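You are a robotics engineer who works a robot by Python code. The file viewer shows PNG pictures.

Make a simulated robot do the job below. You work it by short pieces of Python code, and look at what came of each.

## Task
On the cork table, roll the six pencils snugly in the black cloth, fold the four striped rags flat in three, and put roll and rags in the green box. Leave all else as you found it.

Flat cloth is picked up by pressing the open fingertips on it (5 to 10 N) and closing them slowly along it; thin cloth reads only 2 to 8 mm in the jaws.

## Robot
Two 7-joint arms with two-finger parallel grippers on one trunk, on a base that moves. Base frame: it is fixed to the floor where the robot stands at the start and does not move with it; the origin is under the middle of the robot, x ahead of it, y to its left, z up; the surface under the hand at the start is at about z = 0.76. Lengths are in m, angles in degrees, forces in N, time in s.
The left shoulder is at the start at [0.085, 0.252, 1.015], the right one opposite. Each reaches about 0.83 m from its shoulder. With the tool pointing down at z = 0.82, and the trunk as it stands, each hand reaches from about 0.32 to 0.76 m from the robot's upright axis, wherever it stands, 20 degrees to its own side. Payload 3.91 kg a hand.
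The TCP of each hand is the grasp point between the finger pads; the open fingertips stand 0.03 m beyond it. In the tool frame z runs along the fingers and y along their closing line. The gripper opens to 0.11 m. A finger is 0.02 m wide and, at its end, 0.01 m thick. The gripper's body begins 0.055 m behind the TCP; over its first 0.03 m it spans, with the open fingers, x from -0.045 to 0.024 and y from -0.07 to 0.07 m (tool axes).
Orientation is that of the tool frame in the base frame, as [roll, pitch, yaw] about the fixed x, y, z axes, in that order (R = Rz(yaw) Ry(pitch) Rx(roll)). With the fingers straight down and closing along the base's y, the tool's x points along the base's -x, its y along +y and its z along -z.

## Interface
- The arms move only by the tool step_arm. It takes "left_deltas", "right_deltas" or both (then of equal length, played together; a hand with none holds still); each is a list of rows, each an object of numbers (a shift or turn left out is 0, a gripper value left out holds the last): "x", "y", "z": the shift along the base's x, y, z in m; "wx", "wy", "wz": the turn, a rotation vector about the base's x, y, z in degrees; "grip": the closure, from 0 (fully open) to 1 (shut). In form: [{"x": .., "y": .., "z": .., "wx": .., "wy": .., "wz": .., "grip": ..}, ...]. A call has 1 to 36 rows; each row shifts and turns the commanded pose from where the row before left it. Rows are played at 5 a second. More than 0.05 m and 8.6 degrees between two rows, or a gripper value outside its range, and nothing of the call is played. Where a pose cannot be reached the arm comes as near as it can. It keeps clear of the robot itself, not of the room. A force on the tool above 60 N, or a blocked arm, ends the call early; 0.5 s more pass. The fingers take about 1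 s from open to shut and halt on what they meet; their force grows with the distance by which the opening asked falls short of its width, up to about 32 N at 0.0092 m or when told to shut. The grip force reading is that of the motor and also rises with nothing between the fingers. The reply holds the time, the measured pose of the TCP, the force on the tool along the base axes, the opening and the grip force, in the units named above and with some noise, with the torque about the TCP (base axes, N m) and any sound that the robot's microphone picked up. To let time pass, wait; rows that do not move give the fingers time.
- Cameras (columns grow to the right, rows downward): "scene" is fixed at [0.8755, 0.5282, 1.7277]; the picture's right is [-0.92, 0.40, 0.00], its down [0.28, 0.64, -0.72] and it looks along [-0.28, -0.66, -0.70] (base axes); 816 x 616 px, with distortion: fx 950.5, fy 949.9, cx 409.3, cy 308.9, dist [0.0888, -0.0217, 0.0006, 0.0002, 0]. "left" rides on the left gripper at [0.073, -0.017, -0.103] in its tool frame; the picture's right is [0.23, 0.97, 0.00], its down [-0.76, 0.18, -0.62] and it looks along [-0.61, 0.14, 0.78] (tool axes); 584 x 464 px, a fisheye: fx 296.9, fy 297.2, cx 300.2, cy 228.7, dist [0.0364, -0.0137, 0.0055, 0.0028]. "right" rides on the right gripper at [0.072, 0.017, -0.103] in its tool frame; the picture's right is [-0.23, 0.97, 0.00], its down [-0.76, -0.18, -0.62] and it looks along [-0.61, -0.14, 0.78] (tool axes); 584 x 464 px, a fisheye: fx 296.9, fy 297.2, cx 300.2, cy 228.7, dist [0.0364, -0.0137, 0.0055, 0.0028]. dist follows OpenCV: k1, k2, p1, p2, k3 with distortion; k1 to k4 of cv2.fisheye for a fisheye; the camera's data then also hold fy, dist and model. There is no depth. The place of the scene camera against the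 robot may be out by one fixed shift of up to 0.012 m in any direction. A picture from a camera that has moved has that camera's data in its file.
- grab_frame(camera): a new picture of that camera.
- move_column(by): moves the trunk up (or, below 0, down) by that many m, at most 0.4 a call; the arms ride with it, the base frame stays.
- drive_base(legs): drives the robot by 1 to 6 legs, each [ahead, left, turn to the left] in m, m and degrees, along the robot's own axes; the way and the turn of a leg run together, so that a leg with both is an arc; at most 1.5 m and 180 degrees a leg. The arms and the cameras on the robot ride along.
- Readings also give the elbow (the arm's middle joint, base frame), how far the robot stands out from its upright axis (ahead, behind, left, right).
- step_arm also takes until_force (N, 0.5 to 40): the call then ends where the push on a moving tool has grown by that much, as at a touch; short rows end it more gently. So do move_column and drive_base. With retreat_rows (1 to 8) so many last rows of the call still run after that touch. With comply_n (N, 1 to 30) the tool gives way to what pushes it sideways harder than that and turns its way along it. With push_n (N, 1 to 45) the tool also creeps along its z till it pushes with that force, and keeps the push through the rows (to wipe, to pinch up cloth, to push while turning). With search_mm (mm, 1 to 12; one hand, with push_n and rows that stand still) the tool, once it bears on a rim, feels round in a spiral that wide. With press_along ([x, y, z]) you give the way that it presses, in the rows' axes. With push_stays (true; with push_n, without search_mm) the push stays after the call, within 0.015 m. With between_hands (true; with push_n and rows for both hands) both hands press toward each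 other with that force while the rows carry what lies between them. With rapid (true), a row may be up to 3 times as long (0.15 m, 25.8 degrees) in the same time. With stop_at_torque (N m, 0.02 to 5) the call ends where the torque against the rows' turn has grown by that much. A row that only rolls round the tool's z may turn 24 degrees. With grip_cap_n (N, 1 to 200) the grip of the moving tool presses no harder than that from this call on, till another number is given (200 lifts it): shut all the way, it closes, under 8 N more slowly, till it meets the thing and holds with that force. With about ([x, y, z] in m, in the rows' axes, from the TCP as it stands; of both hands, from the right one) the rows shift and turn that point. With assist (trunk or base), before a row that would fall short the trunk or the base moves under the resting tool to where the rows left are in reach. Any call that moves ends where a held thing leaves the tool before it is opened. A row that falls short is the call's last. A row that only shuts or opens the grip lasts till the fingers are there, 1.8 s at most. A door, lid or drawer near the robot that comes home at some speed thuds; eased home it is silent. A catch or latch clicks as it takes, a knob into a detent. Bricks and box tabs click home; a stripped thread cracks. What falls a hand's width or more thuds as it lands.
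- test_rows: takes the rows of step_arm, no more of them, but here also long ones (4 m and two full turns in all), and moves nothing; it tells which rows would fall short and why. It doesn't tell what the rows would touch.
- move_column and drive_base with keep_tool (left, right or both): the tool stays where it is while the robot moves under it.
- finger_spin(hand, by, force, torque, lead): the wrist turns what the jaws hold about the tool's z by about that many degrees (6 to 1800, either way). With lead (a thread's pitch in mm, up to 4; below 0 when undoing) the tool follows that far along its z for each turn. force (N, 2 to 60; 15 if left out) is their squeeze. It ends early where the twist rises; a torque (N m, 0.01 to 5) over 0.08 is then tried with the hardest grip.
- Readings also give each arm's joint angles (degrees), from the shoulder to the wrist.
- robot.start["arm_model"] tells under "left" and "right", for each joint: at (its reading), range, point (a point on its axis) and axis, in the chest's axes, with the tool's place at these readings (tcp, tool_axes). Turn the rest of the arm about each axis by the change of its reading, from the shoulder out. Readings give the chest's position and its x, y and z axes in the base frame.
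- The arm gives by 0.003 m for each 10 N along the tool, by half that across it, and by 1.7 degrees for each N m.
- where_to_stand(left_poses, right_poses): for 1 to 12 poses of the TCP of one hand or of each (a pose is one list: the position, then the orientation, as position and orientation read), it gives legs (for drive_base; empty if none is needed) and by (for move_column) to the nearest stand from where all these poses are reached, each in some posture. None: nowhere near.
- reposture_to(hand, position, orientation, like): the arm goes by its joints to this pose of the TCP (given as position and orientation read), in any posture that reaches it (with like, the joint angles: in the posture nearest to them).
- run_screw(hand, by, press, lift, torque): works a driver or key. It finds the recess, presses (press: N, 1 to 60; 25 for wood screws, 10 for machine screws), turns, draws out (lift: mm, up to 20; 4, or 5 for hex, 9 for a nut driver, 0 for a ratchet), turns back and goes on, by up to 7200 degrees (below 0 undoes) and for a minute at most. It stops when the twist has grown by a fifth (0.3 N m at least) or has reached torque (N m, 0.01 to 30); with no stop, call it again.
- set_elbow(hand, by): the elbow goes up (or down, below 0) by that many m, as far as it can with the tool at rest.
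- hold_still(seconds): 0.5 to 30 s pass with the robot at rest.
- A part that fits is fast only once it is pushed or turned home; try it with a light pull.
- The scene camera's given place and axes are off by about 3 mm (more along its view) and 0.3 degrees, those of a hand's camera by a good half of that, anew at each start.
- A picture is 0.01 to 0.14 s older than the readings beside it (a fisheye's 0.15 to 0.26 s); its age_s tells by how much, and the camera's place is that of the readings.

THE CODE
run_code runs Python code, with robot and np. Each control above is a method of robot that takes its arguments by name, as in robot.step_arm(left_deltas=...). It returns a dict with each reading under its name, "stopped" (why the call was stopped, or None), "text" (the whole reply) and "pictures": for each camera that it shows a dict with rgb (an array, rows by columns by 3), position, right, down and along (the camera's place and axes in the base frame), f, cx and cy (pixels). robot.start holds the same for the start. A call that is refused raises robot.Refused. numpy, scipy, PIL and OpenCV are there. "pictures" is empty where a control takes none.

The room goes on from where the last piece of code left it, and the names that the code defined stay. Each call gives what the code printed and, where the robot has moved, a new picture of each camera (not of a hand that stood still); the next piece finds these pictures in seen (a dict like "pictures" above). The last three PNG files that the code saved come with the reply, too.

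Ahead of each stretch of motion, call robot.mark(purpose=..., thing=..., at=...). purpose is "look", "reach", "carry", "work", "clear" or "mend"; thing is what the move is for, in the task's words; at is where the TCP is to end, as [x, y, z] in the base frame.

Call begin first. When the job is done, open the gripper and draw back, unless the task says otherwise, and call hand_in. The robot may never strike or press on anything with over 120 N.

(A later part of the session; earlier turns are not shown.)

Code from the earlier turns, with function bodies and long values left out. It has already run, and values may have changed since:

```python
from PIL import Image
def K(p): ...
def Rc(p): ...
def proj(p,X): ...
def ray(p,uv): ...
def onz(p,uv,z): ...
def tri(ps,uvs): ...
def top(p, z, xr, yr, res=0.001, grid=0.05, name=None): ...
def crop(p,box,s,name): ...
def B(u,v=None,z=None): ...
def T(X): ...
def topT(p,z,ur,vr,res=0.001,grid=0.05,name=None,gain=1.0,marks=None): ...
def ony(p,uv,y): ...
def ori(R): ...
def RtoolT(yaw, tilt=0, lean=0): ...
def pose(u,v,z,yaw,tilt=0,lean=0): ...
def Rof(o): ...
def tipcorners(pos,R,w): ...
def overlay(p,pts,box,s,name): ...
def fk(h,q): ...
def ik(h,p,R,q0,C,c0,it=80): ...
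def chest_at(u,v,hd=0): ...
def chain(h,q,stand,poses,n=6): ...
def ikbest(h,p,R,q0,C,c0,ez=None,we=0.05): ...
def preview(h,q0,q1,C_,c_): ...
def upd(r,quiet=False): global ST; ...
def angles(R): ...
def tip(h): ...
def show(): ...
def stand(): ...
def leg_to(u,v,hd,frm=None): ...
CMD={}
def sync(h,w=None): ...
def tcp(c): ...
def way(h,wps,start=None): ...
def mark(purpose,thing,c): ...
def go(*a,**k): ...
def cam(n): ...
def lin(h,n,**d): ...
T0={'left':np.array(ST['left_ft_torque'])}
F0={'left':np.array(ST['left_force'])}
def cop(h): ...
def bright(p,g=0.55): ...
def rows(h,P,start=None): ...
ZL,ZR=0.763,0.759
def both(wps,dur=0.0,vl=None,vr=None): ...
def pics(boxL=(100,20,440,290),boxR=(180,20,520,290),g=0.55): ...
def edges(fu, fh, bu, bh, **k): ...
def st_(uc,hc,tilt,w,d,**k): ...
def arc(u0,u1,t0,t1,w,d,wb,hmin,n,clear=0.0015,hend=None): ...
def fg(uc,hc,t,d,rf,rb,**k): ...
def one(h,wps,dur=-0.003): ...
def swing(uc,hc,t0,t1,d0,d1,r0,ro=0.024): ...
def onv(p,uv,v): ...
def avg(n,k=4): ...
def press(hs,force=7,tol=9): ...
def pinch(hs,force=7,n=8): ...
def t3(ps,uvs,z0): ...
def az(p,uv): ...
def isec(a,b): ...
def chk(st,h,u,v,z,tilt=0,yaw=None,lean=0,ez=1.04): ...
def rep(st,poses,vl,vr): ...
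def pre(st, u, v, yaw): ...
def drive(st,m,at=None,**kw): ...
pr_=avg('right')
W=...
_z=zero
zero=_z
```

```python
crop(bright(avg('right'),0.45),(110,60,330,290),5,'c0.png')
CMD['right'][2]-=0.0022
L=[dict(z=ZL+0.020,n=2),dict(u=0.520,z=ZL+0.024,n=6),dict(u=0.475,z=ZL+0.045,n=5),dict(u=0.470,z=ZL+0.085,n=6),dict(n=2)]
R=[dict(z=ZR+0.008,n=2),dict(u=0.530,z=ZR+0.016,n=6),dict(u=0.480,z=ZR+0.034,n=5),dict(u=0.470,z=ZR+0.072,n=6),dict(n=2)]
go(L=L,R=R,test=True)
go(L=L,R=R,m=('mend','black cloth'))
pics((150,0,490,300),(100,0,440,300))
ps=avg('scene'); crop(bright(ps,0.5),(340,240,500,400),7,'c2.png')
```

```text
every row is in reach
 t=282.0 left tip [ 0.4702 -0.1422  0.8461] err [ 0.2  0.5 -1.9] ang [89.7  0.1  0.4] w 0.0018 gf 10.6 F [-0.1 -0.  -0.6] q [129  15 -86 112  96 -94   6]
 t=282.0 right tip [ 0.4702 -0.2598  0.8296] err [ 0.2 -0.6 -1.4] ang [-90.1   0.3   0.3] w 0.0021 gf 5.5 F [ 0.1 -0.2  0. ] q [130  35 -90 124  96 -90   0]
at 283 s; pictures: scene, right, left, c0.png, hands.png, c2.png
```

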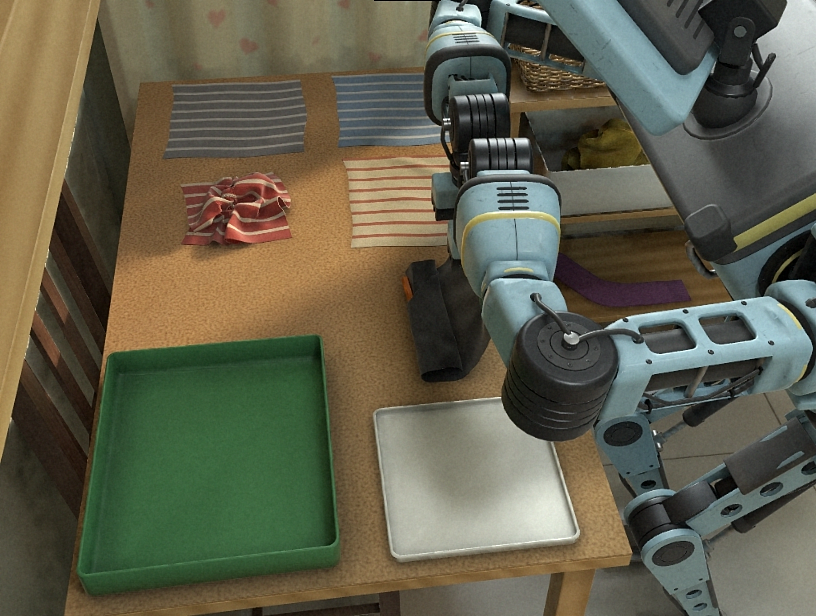

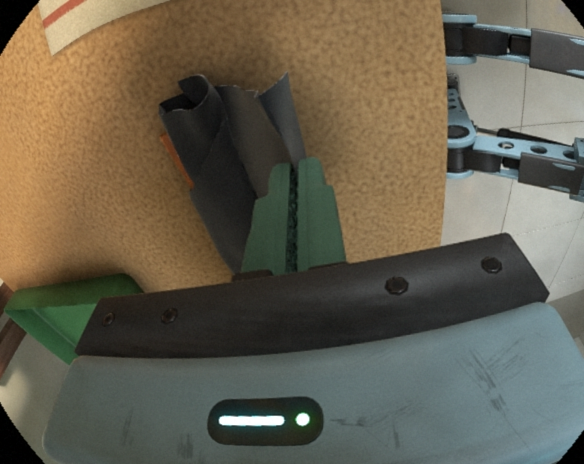

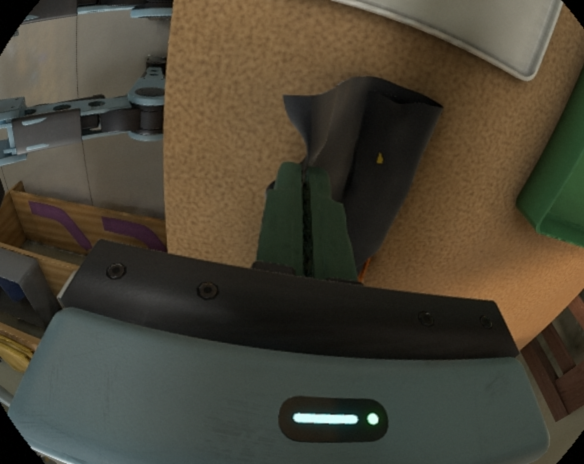

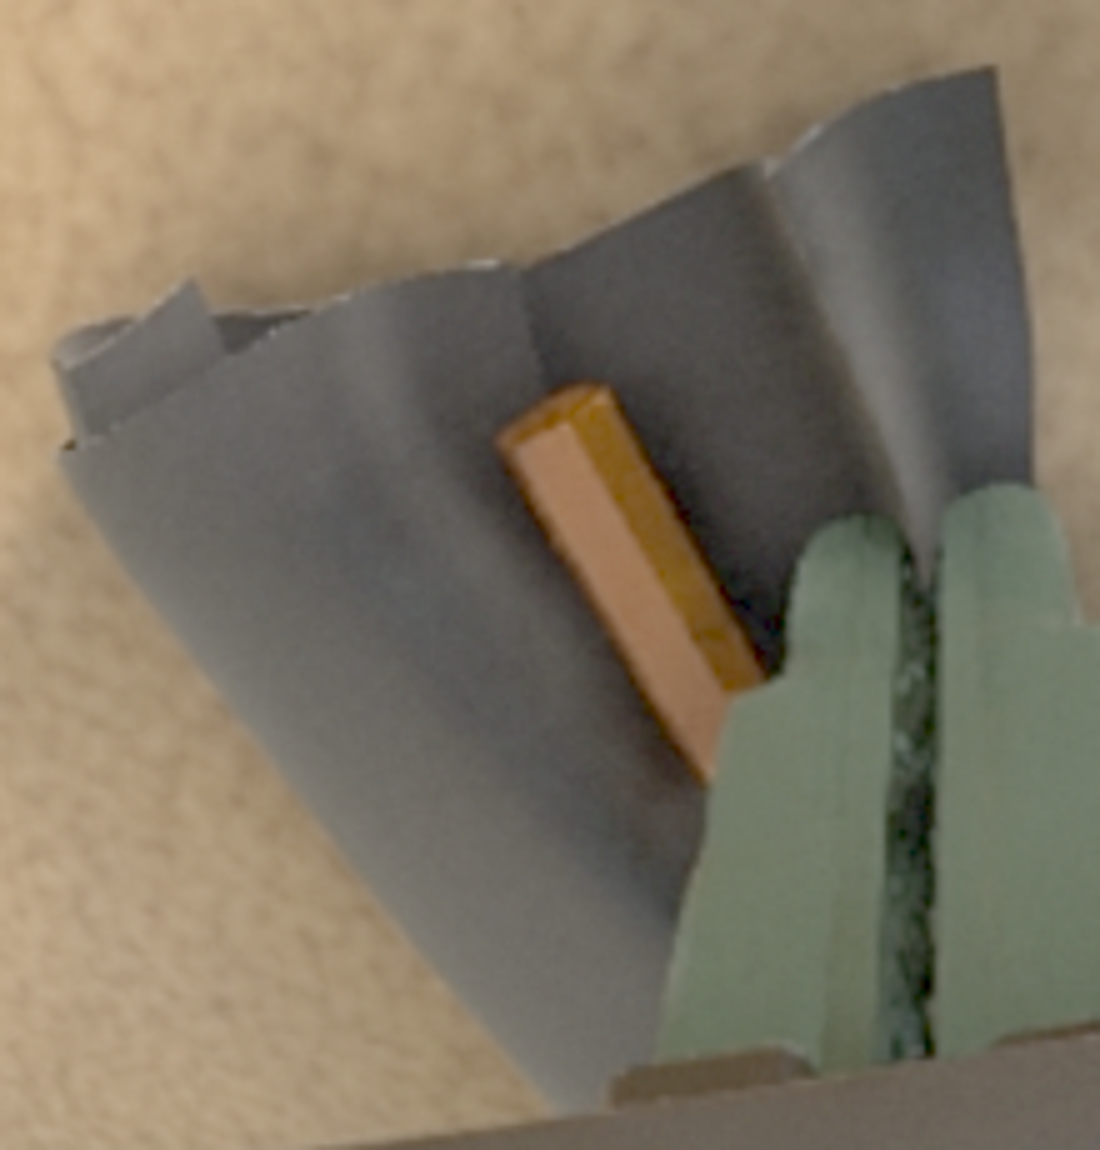

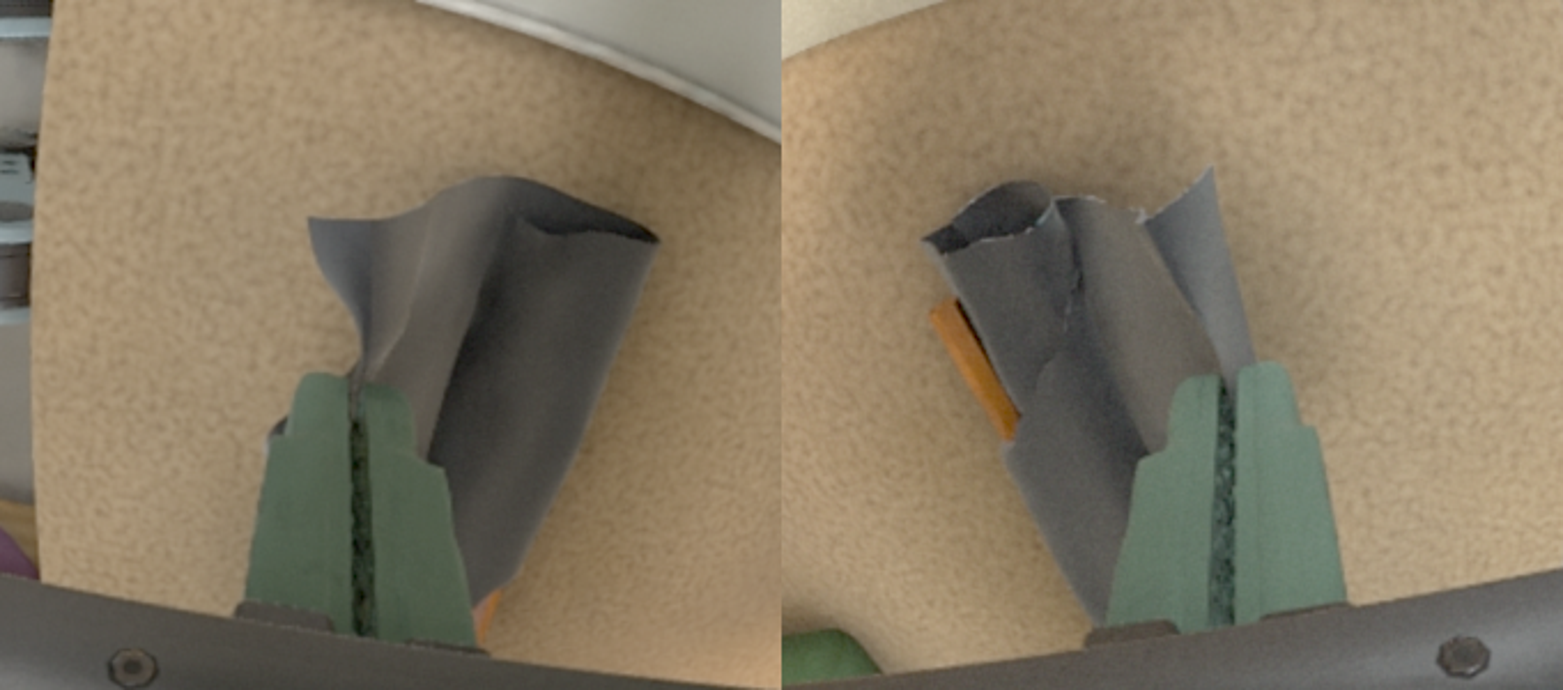

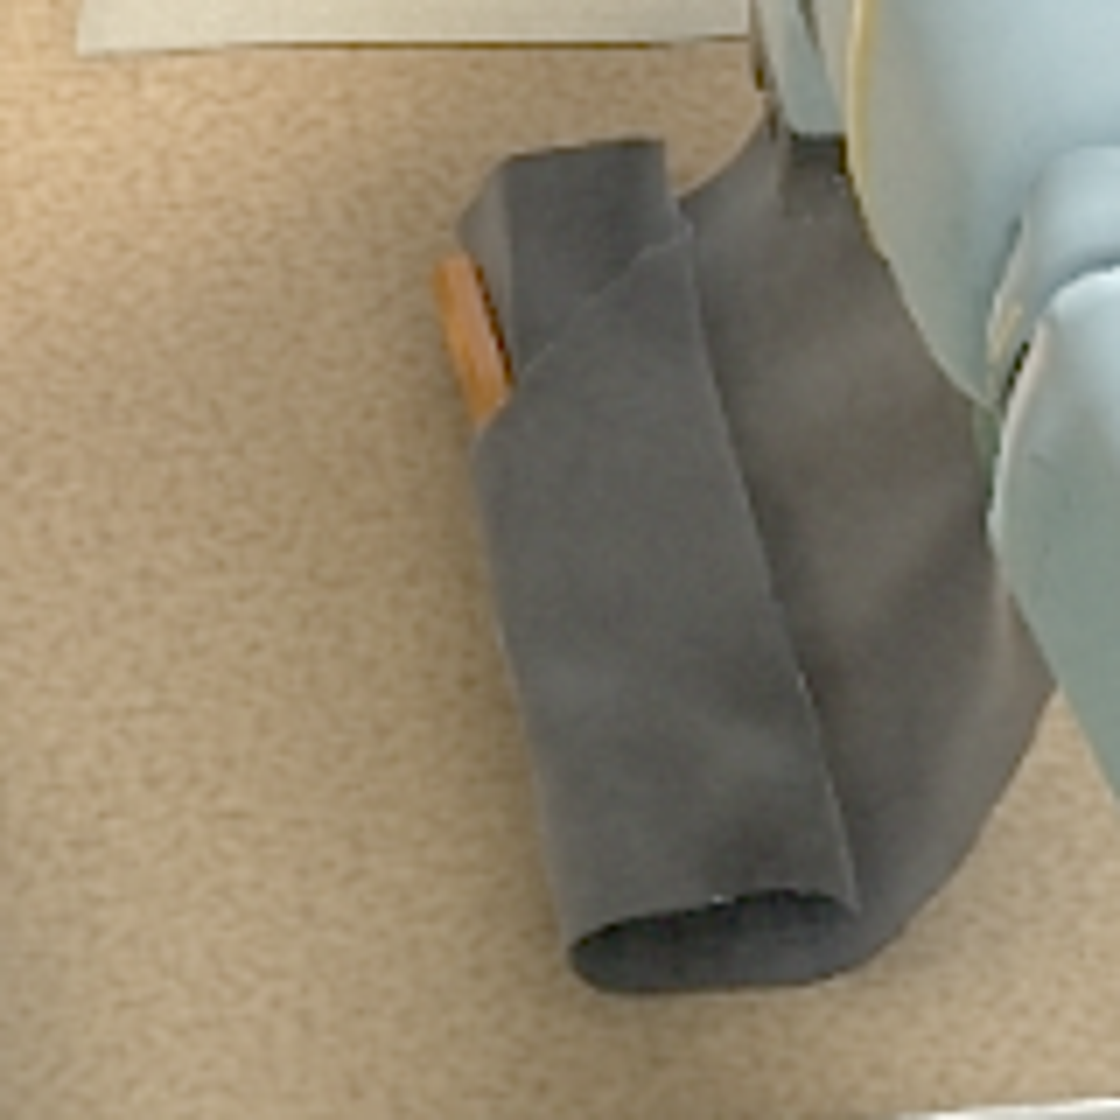

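```python
def avgn(n,k=10):
    fr=[robot.grab_frame(camera=n)['pictures'][n] for _ in range(k)]; p=dict(fr[-1]); p['rgb']=np.mean([f['rgb'].astype(float) for f in fr],0); return p
def zoom(p,box,s,name,lo=10,hi=110):
    a=np.clip((p['rgb'][box[1]:box[3],box[0]:box[2]].astype(float)-lo)/(hi-lo),0,1)**0.8
    Image.fromarray((a*255).astype(np.uint8)).resize(((box[2]-box[0])*s,(box[3]-box[1])*s),Image.BICUBIC).save(name)
zoom(avgn('right'),(145,60,315,280),6,'c.png')
zoom(avgn('left'),(270,60,455,295),5,'c1.png',5,80)
zoom(avgn('scene'),(392,250,500,390),9,'c2.png',15,100)
```

```text
at 283 s; pictures: c.png, c1.png, c2.png
```

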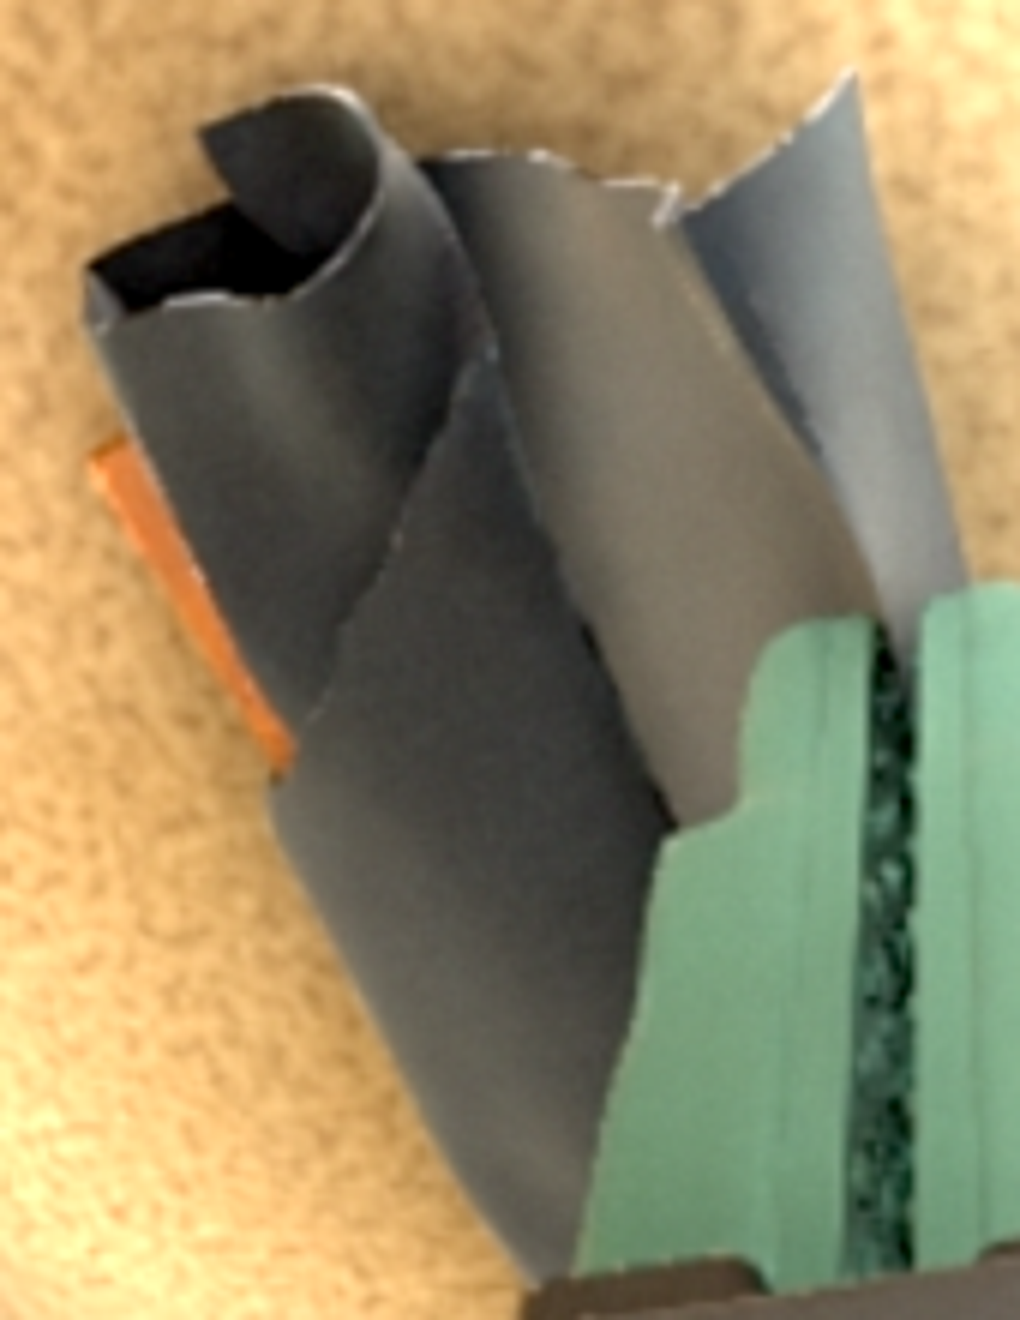

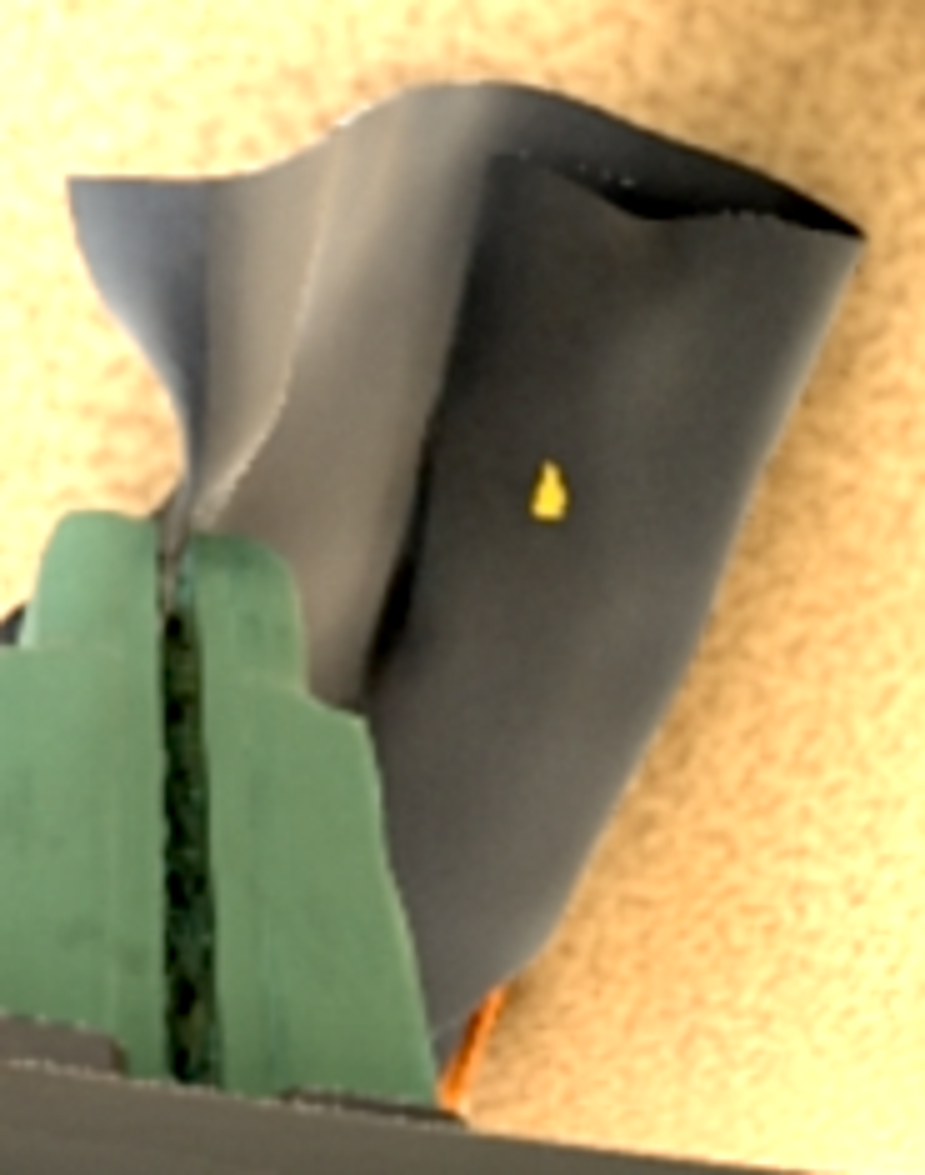

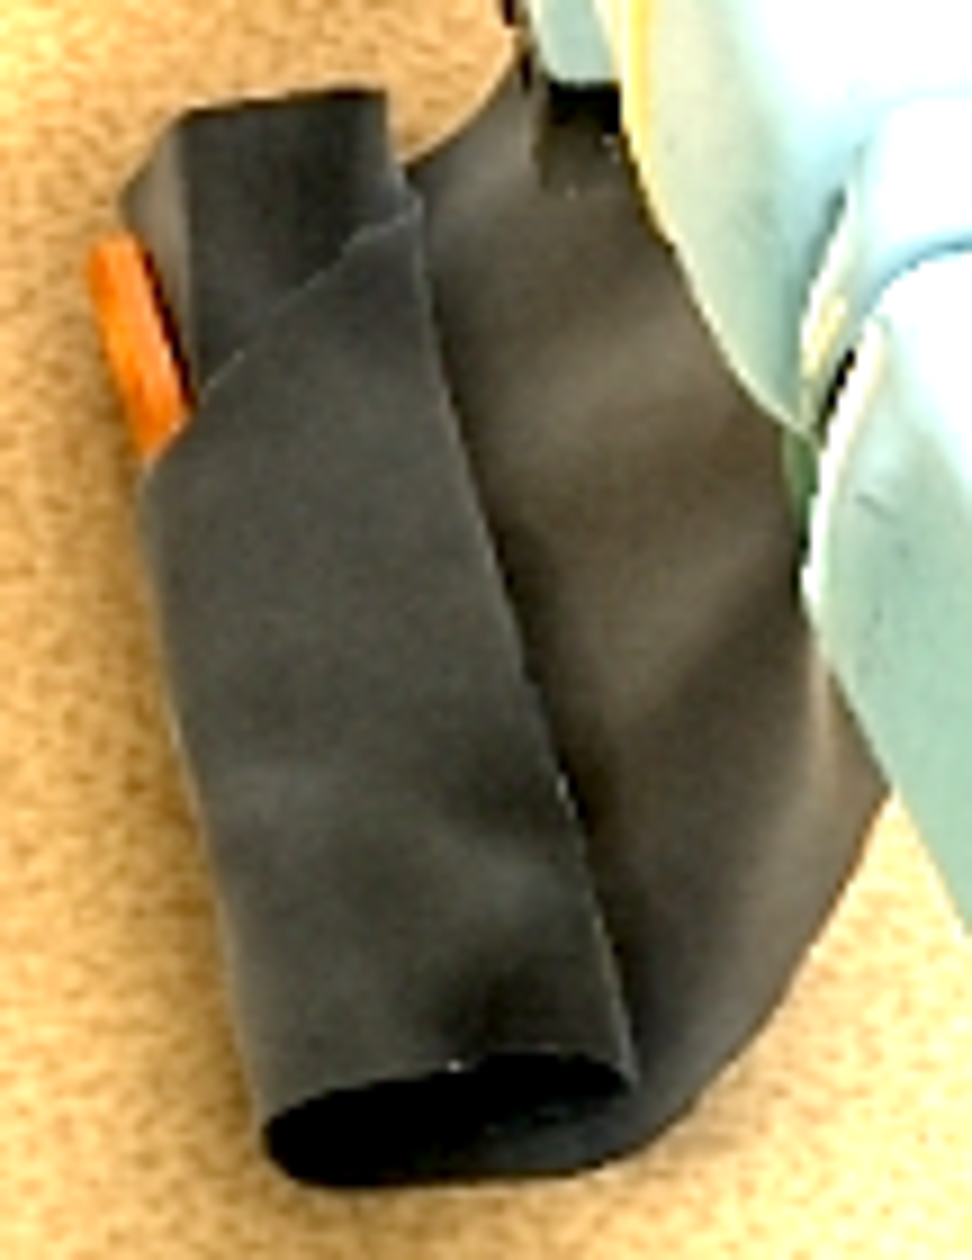

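```python
L=[dict(u=0.520,z=ZL+0.146,n=9),dict(n=2)]
R=[dict(u=0.520,z=ZR+0.133,n=9),dict(n=2)]
go(L=L,R=R,m=('mend','orange pencil'))
zoom(avgn('right'),(145,60,335,290),5,'c.png',5,160)
zoom(avgn('left'),(260,60,455,295),5,'c1.png',5,130)
zoom(avgn('scene'),(350,240,490,400),7,'c2.png',10,150)
```

```text
t=284.9 left tip [ 0.5199 -0.1427  0.9073] err [-0.1 -0.  -1.7] ang [89.6 -0.   0.4] w 0.0018 gf 10.2 F [-0.1 -0.1 -0.4] q [134  14 -82  99 101 -98  -4]
 t=284.9 right tip [ 0.5207 -0.2603  0.8905] err [ 0.7 -1.1 -1.5] ang [-90.1   0.3   0.3] w 0.0021 gf 5.3 F [ 0.   0.  -0.1] q [135  33 -86 112 102 -95 -10]
at 287 s; pictures: scene, right, left, c.png, c1.png, c2.png
```

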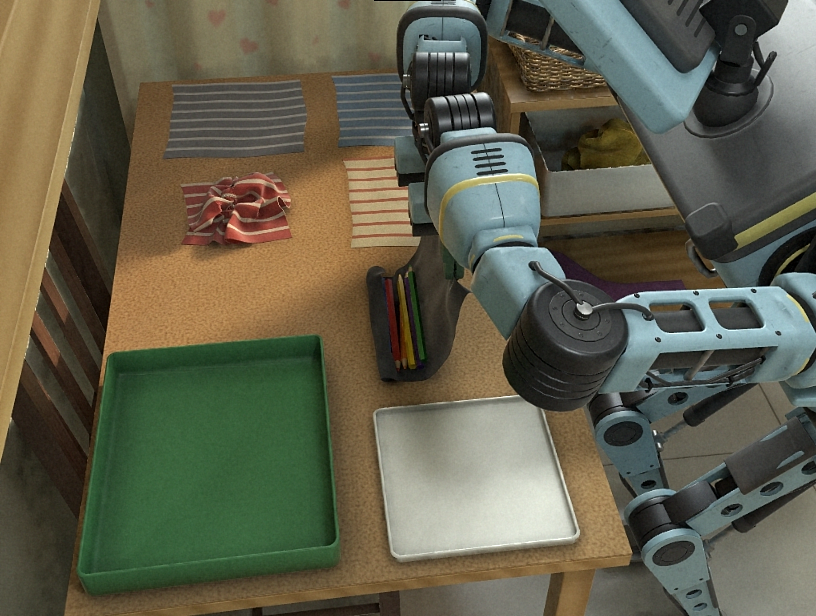

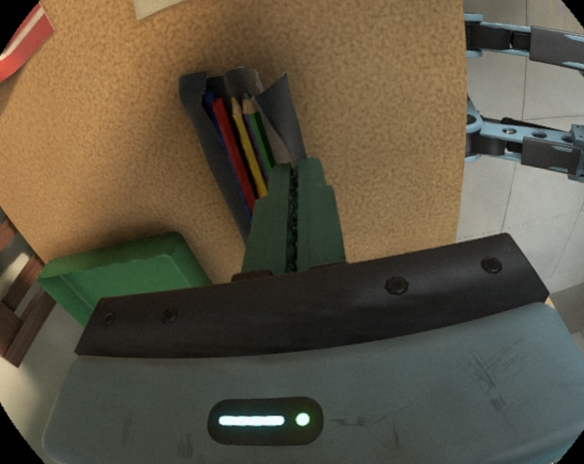

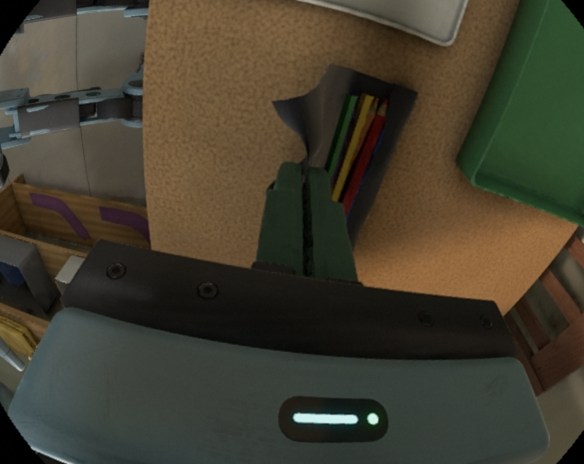

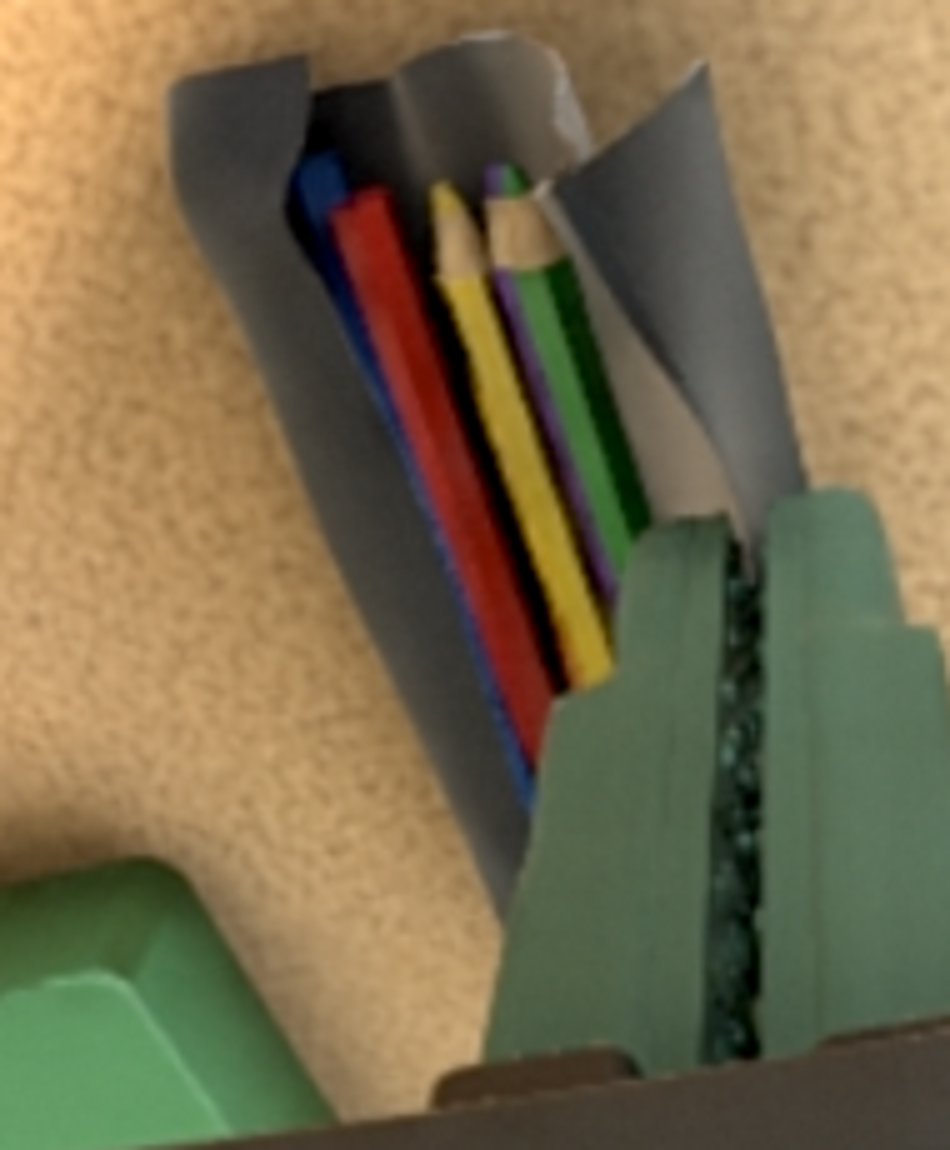

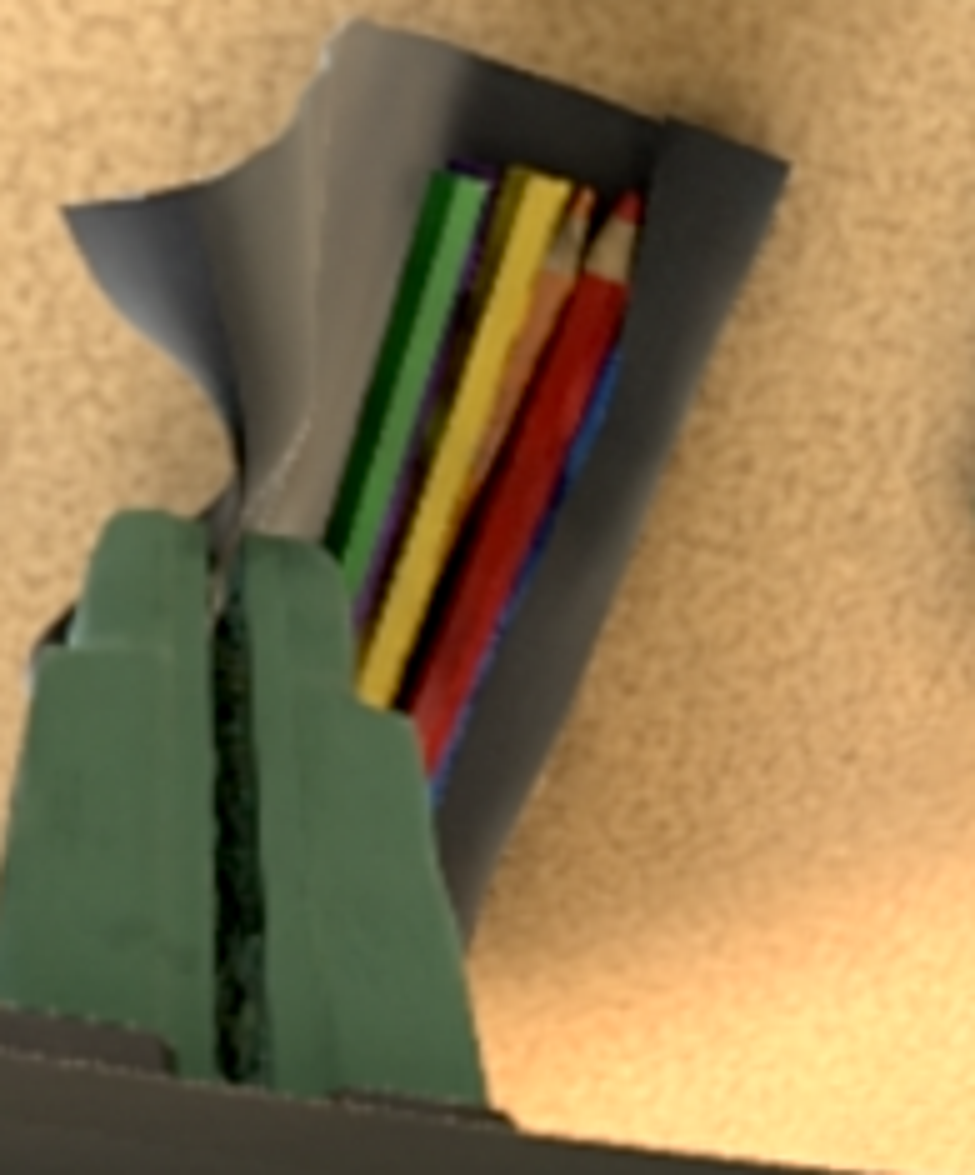

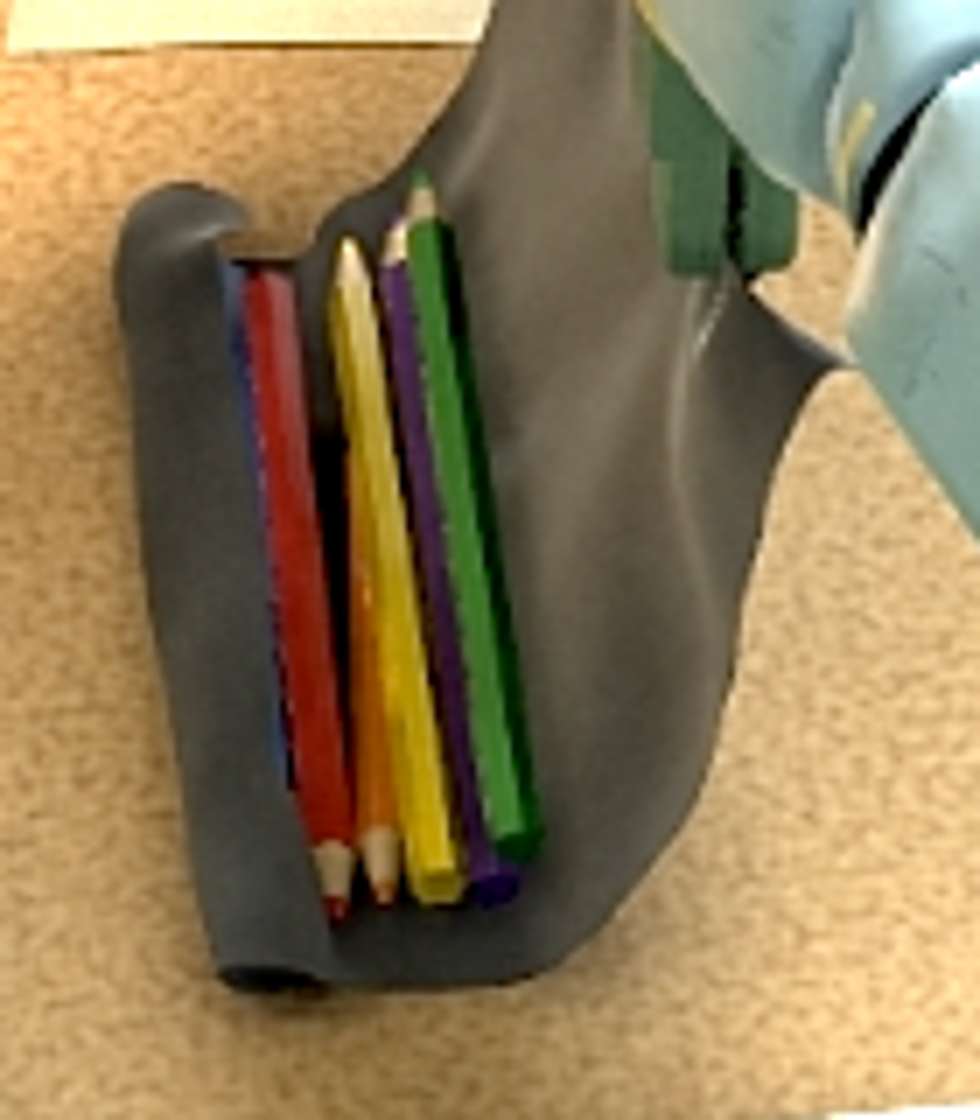

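```python
def arcw(cu,r,angs,n=2,**k): return [dict(u=cu-r*np.cos(np.radians(a)),h=r*np.sin(np.radians(a)),n=n,**k) for a in angs]
WL=arcw(0.565,0.150,(56,40,24,10),n=2)+[dict(u=0.413,h=0.005,n=2),dict(n=1)]
WR=arcw(0.565,0.139,(56,40,24,10),n=2)+[dict(u=0.424,h=0.005,n=2),dict(n=1)]
L=both(WL)['L']; R=both(WR)['R']
L+=[dict(w=0.030,du=-0.010,n=3),dict(dz=0.03,n=2),dict(u=0.50,v=-0.140,z=ZL+0.065,w=0.02,n=4),dict(u=0.585,v=-0.140,z=ZL+0.05,w=0.011,n=4),dict(n=1)]
go(L=L,R=R,test=True)
go(L=L,R=R,m=('mend','orange pencil'))
pl_=avgn('left',4); pl_['rgb']=pl_['rgb'].astype(np.uint8)
topT(pl_,0.769,(0.52,0.67),(-0.22,-0.06),0.00016,grid=0.01,gain=1.8,name='top.png')
zoom(avgn('scene'),(350,240,490,400),7,'c2.png',10,150)
```

```text
every row is in reach
 t=295.0 left tip [ 0.5858 -0.1402  0.8116] err [ 0.8 -0.2 -1.4] ang [90.1 -0.1  0.5] w 0.0109 gf 0.0 F [-0.5 -0.1  0.1] q [126  12 -89  88  91 -92 -15]
 t=295.0 right tip [ 0.4244 -0.2598  0.763 ] err [ 0.4 -0.6 -1. ] ang [-90.    0.3   0.3] w 0.0021 gf 5.8 F [ 0.2 -0.   0.1] q [124  35 -96 133  85 -85   8]
at 296 s; pictures: scene, right, left, top.png, c2.png
```

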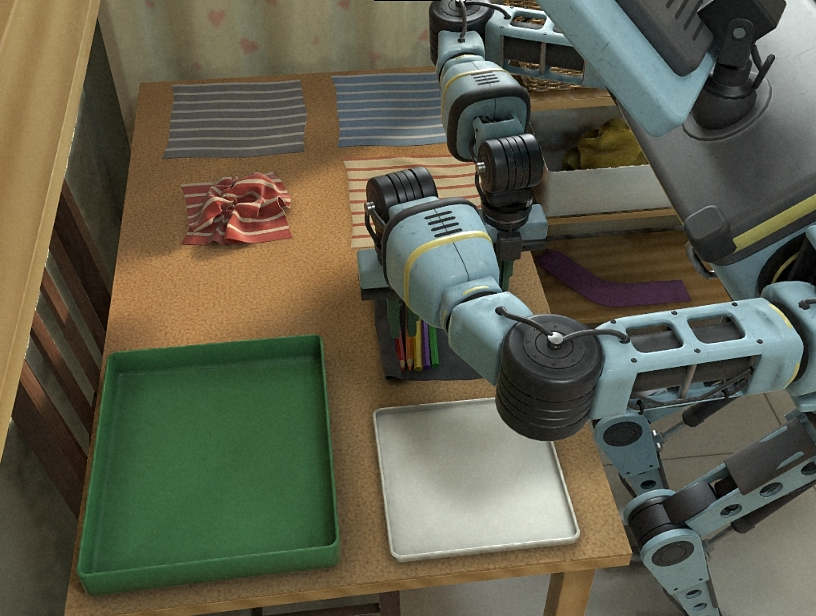

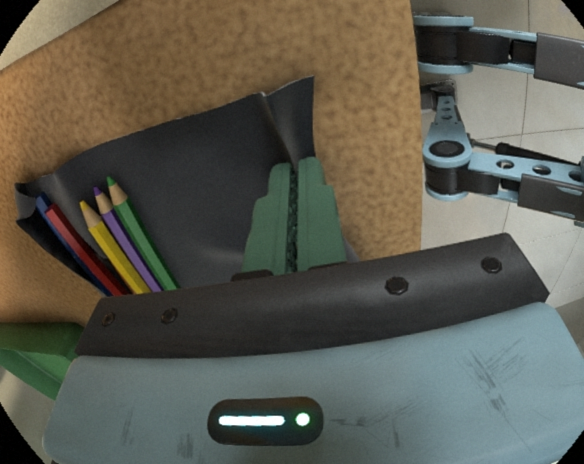

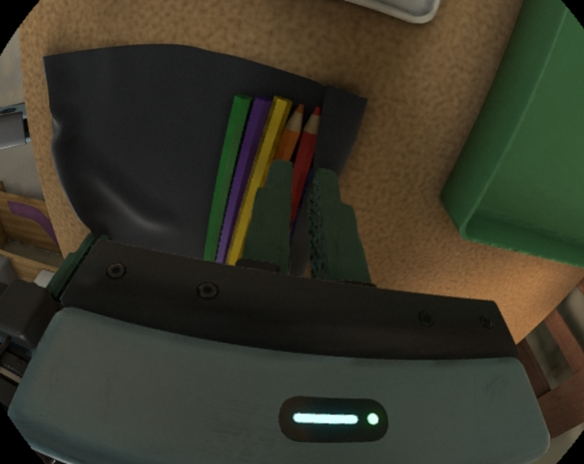

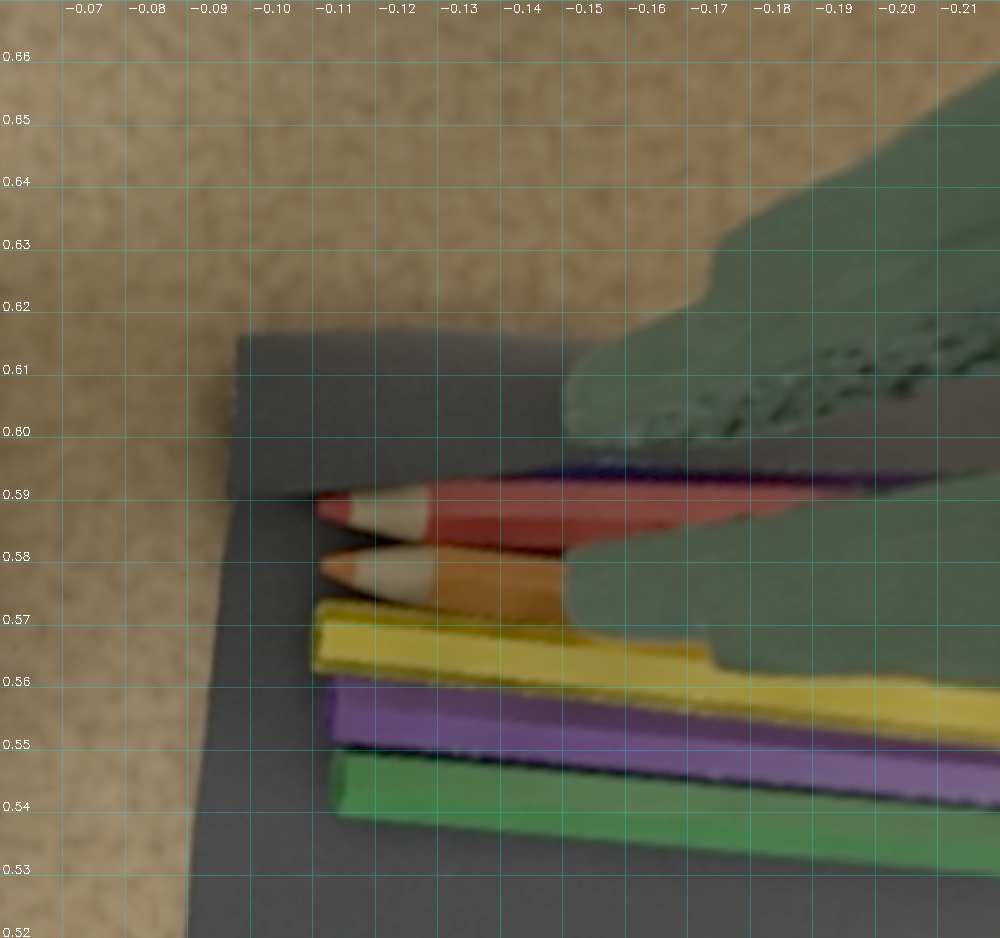

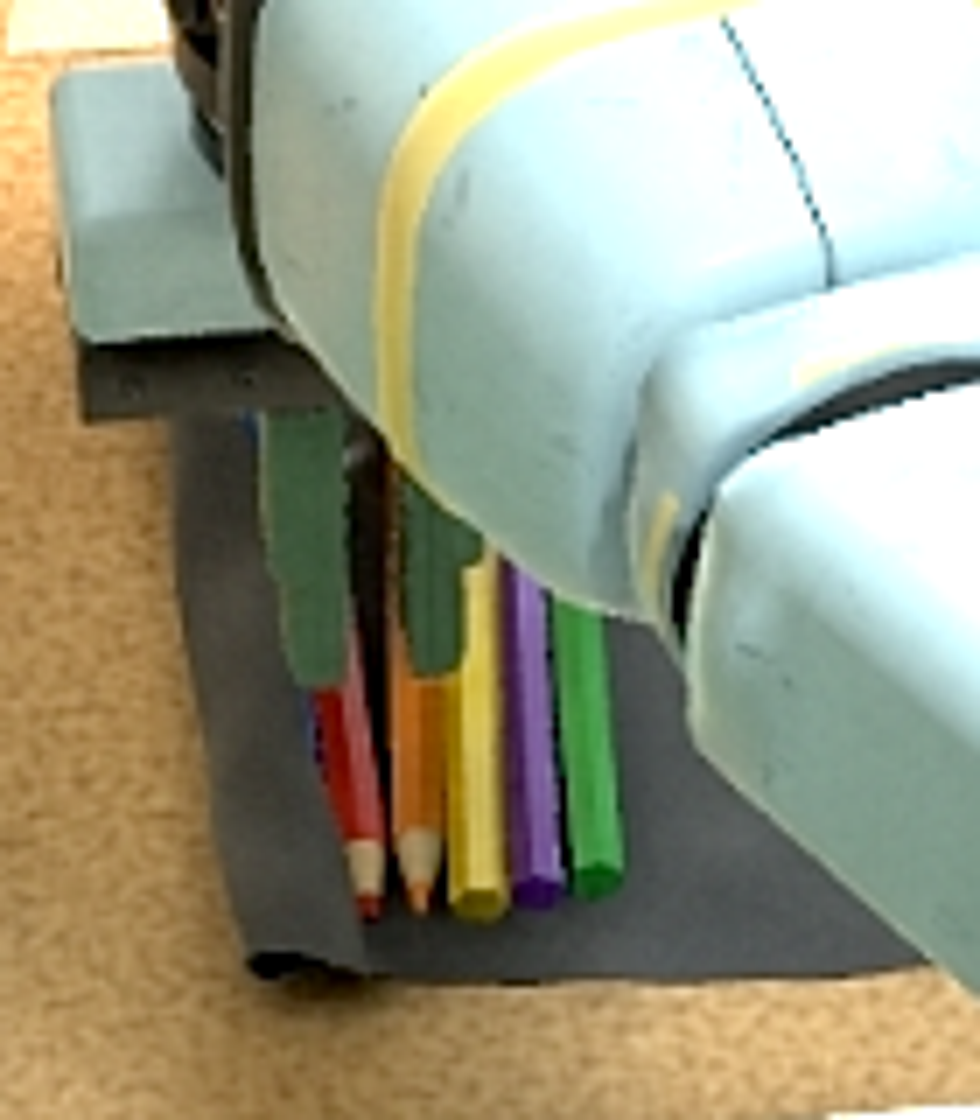

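```python
go(L=[dict(u=0.5760,v=-0.147,z=ZL+0.0145,tilt=0.0,w=0.010,n=4),dict(n=1)],m=('mend','orange pencil'))
zero(['left'])
r=go(L=lin('left',7,dz=-0.0063)[:7],until_force=1.0)
print(r['stopped'],cop('left'))
crop(bright(avg('left'),0.55),(215,70,400,280),5,'c.png')
```

```text
t=296.7 left tip [ 0.576  -0.1473  0.7761] err [-0.  -0.3 -1.4] ang [90.1 -0.1  0.5] w 0.0109 gf 0.3 F [-0.5 -0.   0.6] q [124  12 -92  89  89 -88 -13]
STOPPED: stopped in row 3 (left hand): the force on the tool changed by as much as was asked; the commanded pose now lies on the row's line, as far along as the tool got
   ["stopped in row 3 (left hand): the force on the tool changed by as much as was asked; the commanded pose now lies on the row's line, as far along as the tool got"]
 t=297.8 left tip [ 0.5759 -0.1474  0.7757] err [0. 0. 0.] ang [90.1 -0.1  0.5] w 0.0109 gf 0.0 F [-0.5 -0.2 -0.2] q [124  12 -92  89  89 -88 -13]
stopped in row 3 (left hand): the force on the tool changed by as much as was asked; the commanded pose now lies on the row's line, as far along as the tool got [-30.6 -29.5]
at 298 s; pictures: scene, left, c.png
```

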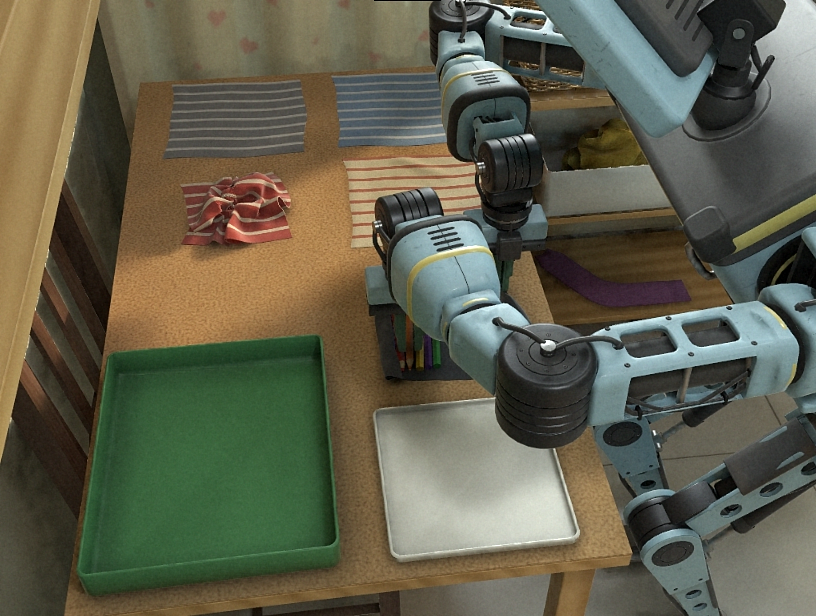

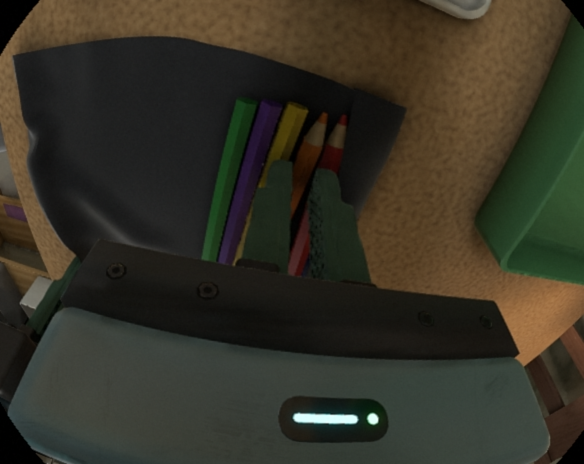

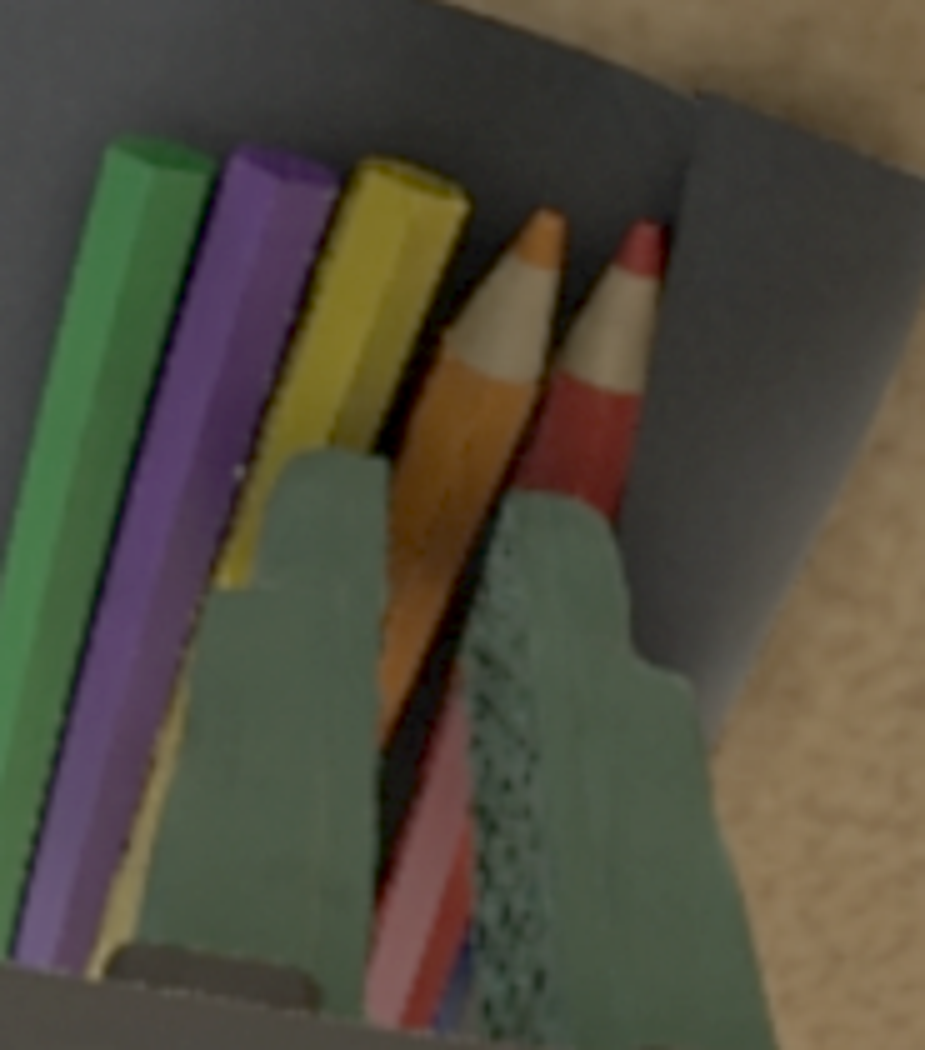

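```python
CMD['left'][6]=0.011
go(L=[dict(dz=-0.0008,n=1),dict(w=0.042,du=-0.002,dz=-0.0008,n=6),dict(n=1)],m=('mend','orange pencil'))
crop(bright(avg('left'),0.55),(185,70,420,280),5,'c.png')
```

```text
t=299.9 left tip [ 0.5744 -0.1473  0.7745] err [0.5 0.1 0.4] ang [90.1 -0.1  0.5] w 0.0429 gf 0.1 F [-0.3 -0.3 -0.1] q [124  12 -92  90  89 -88 -12]
at 300 s; pictures: scene, left, c.png
```

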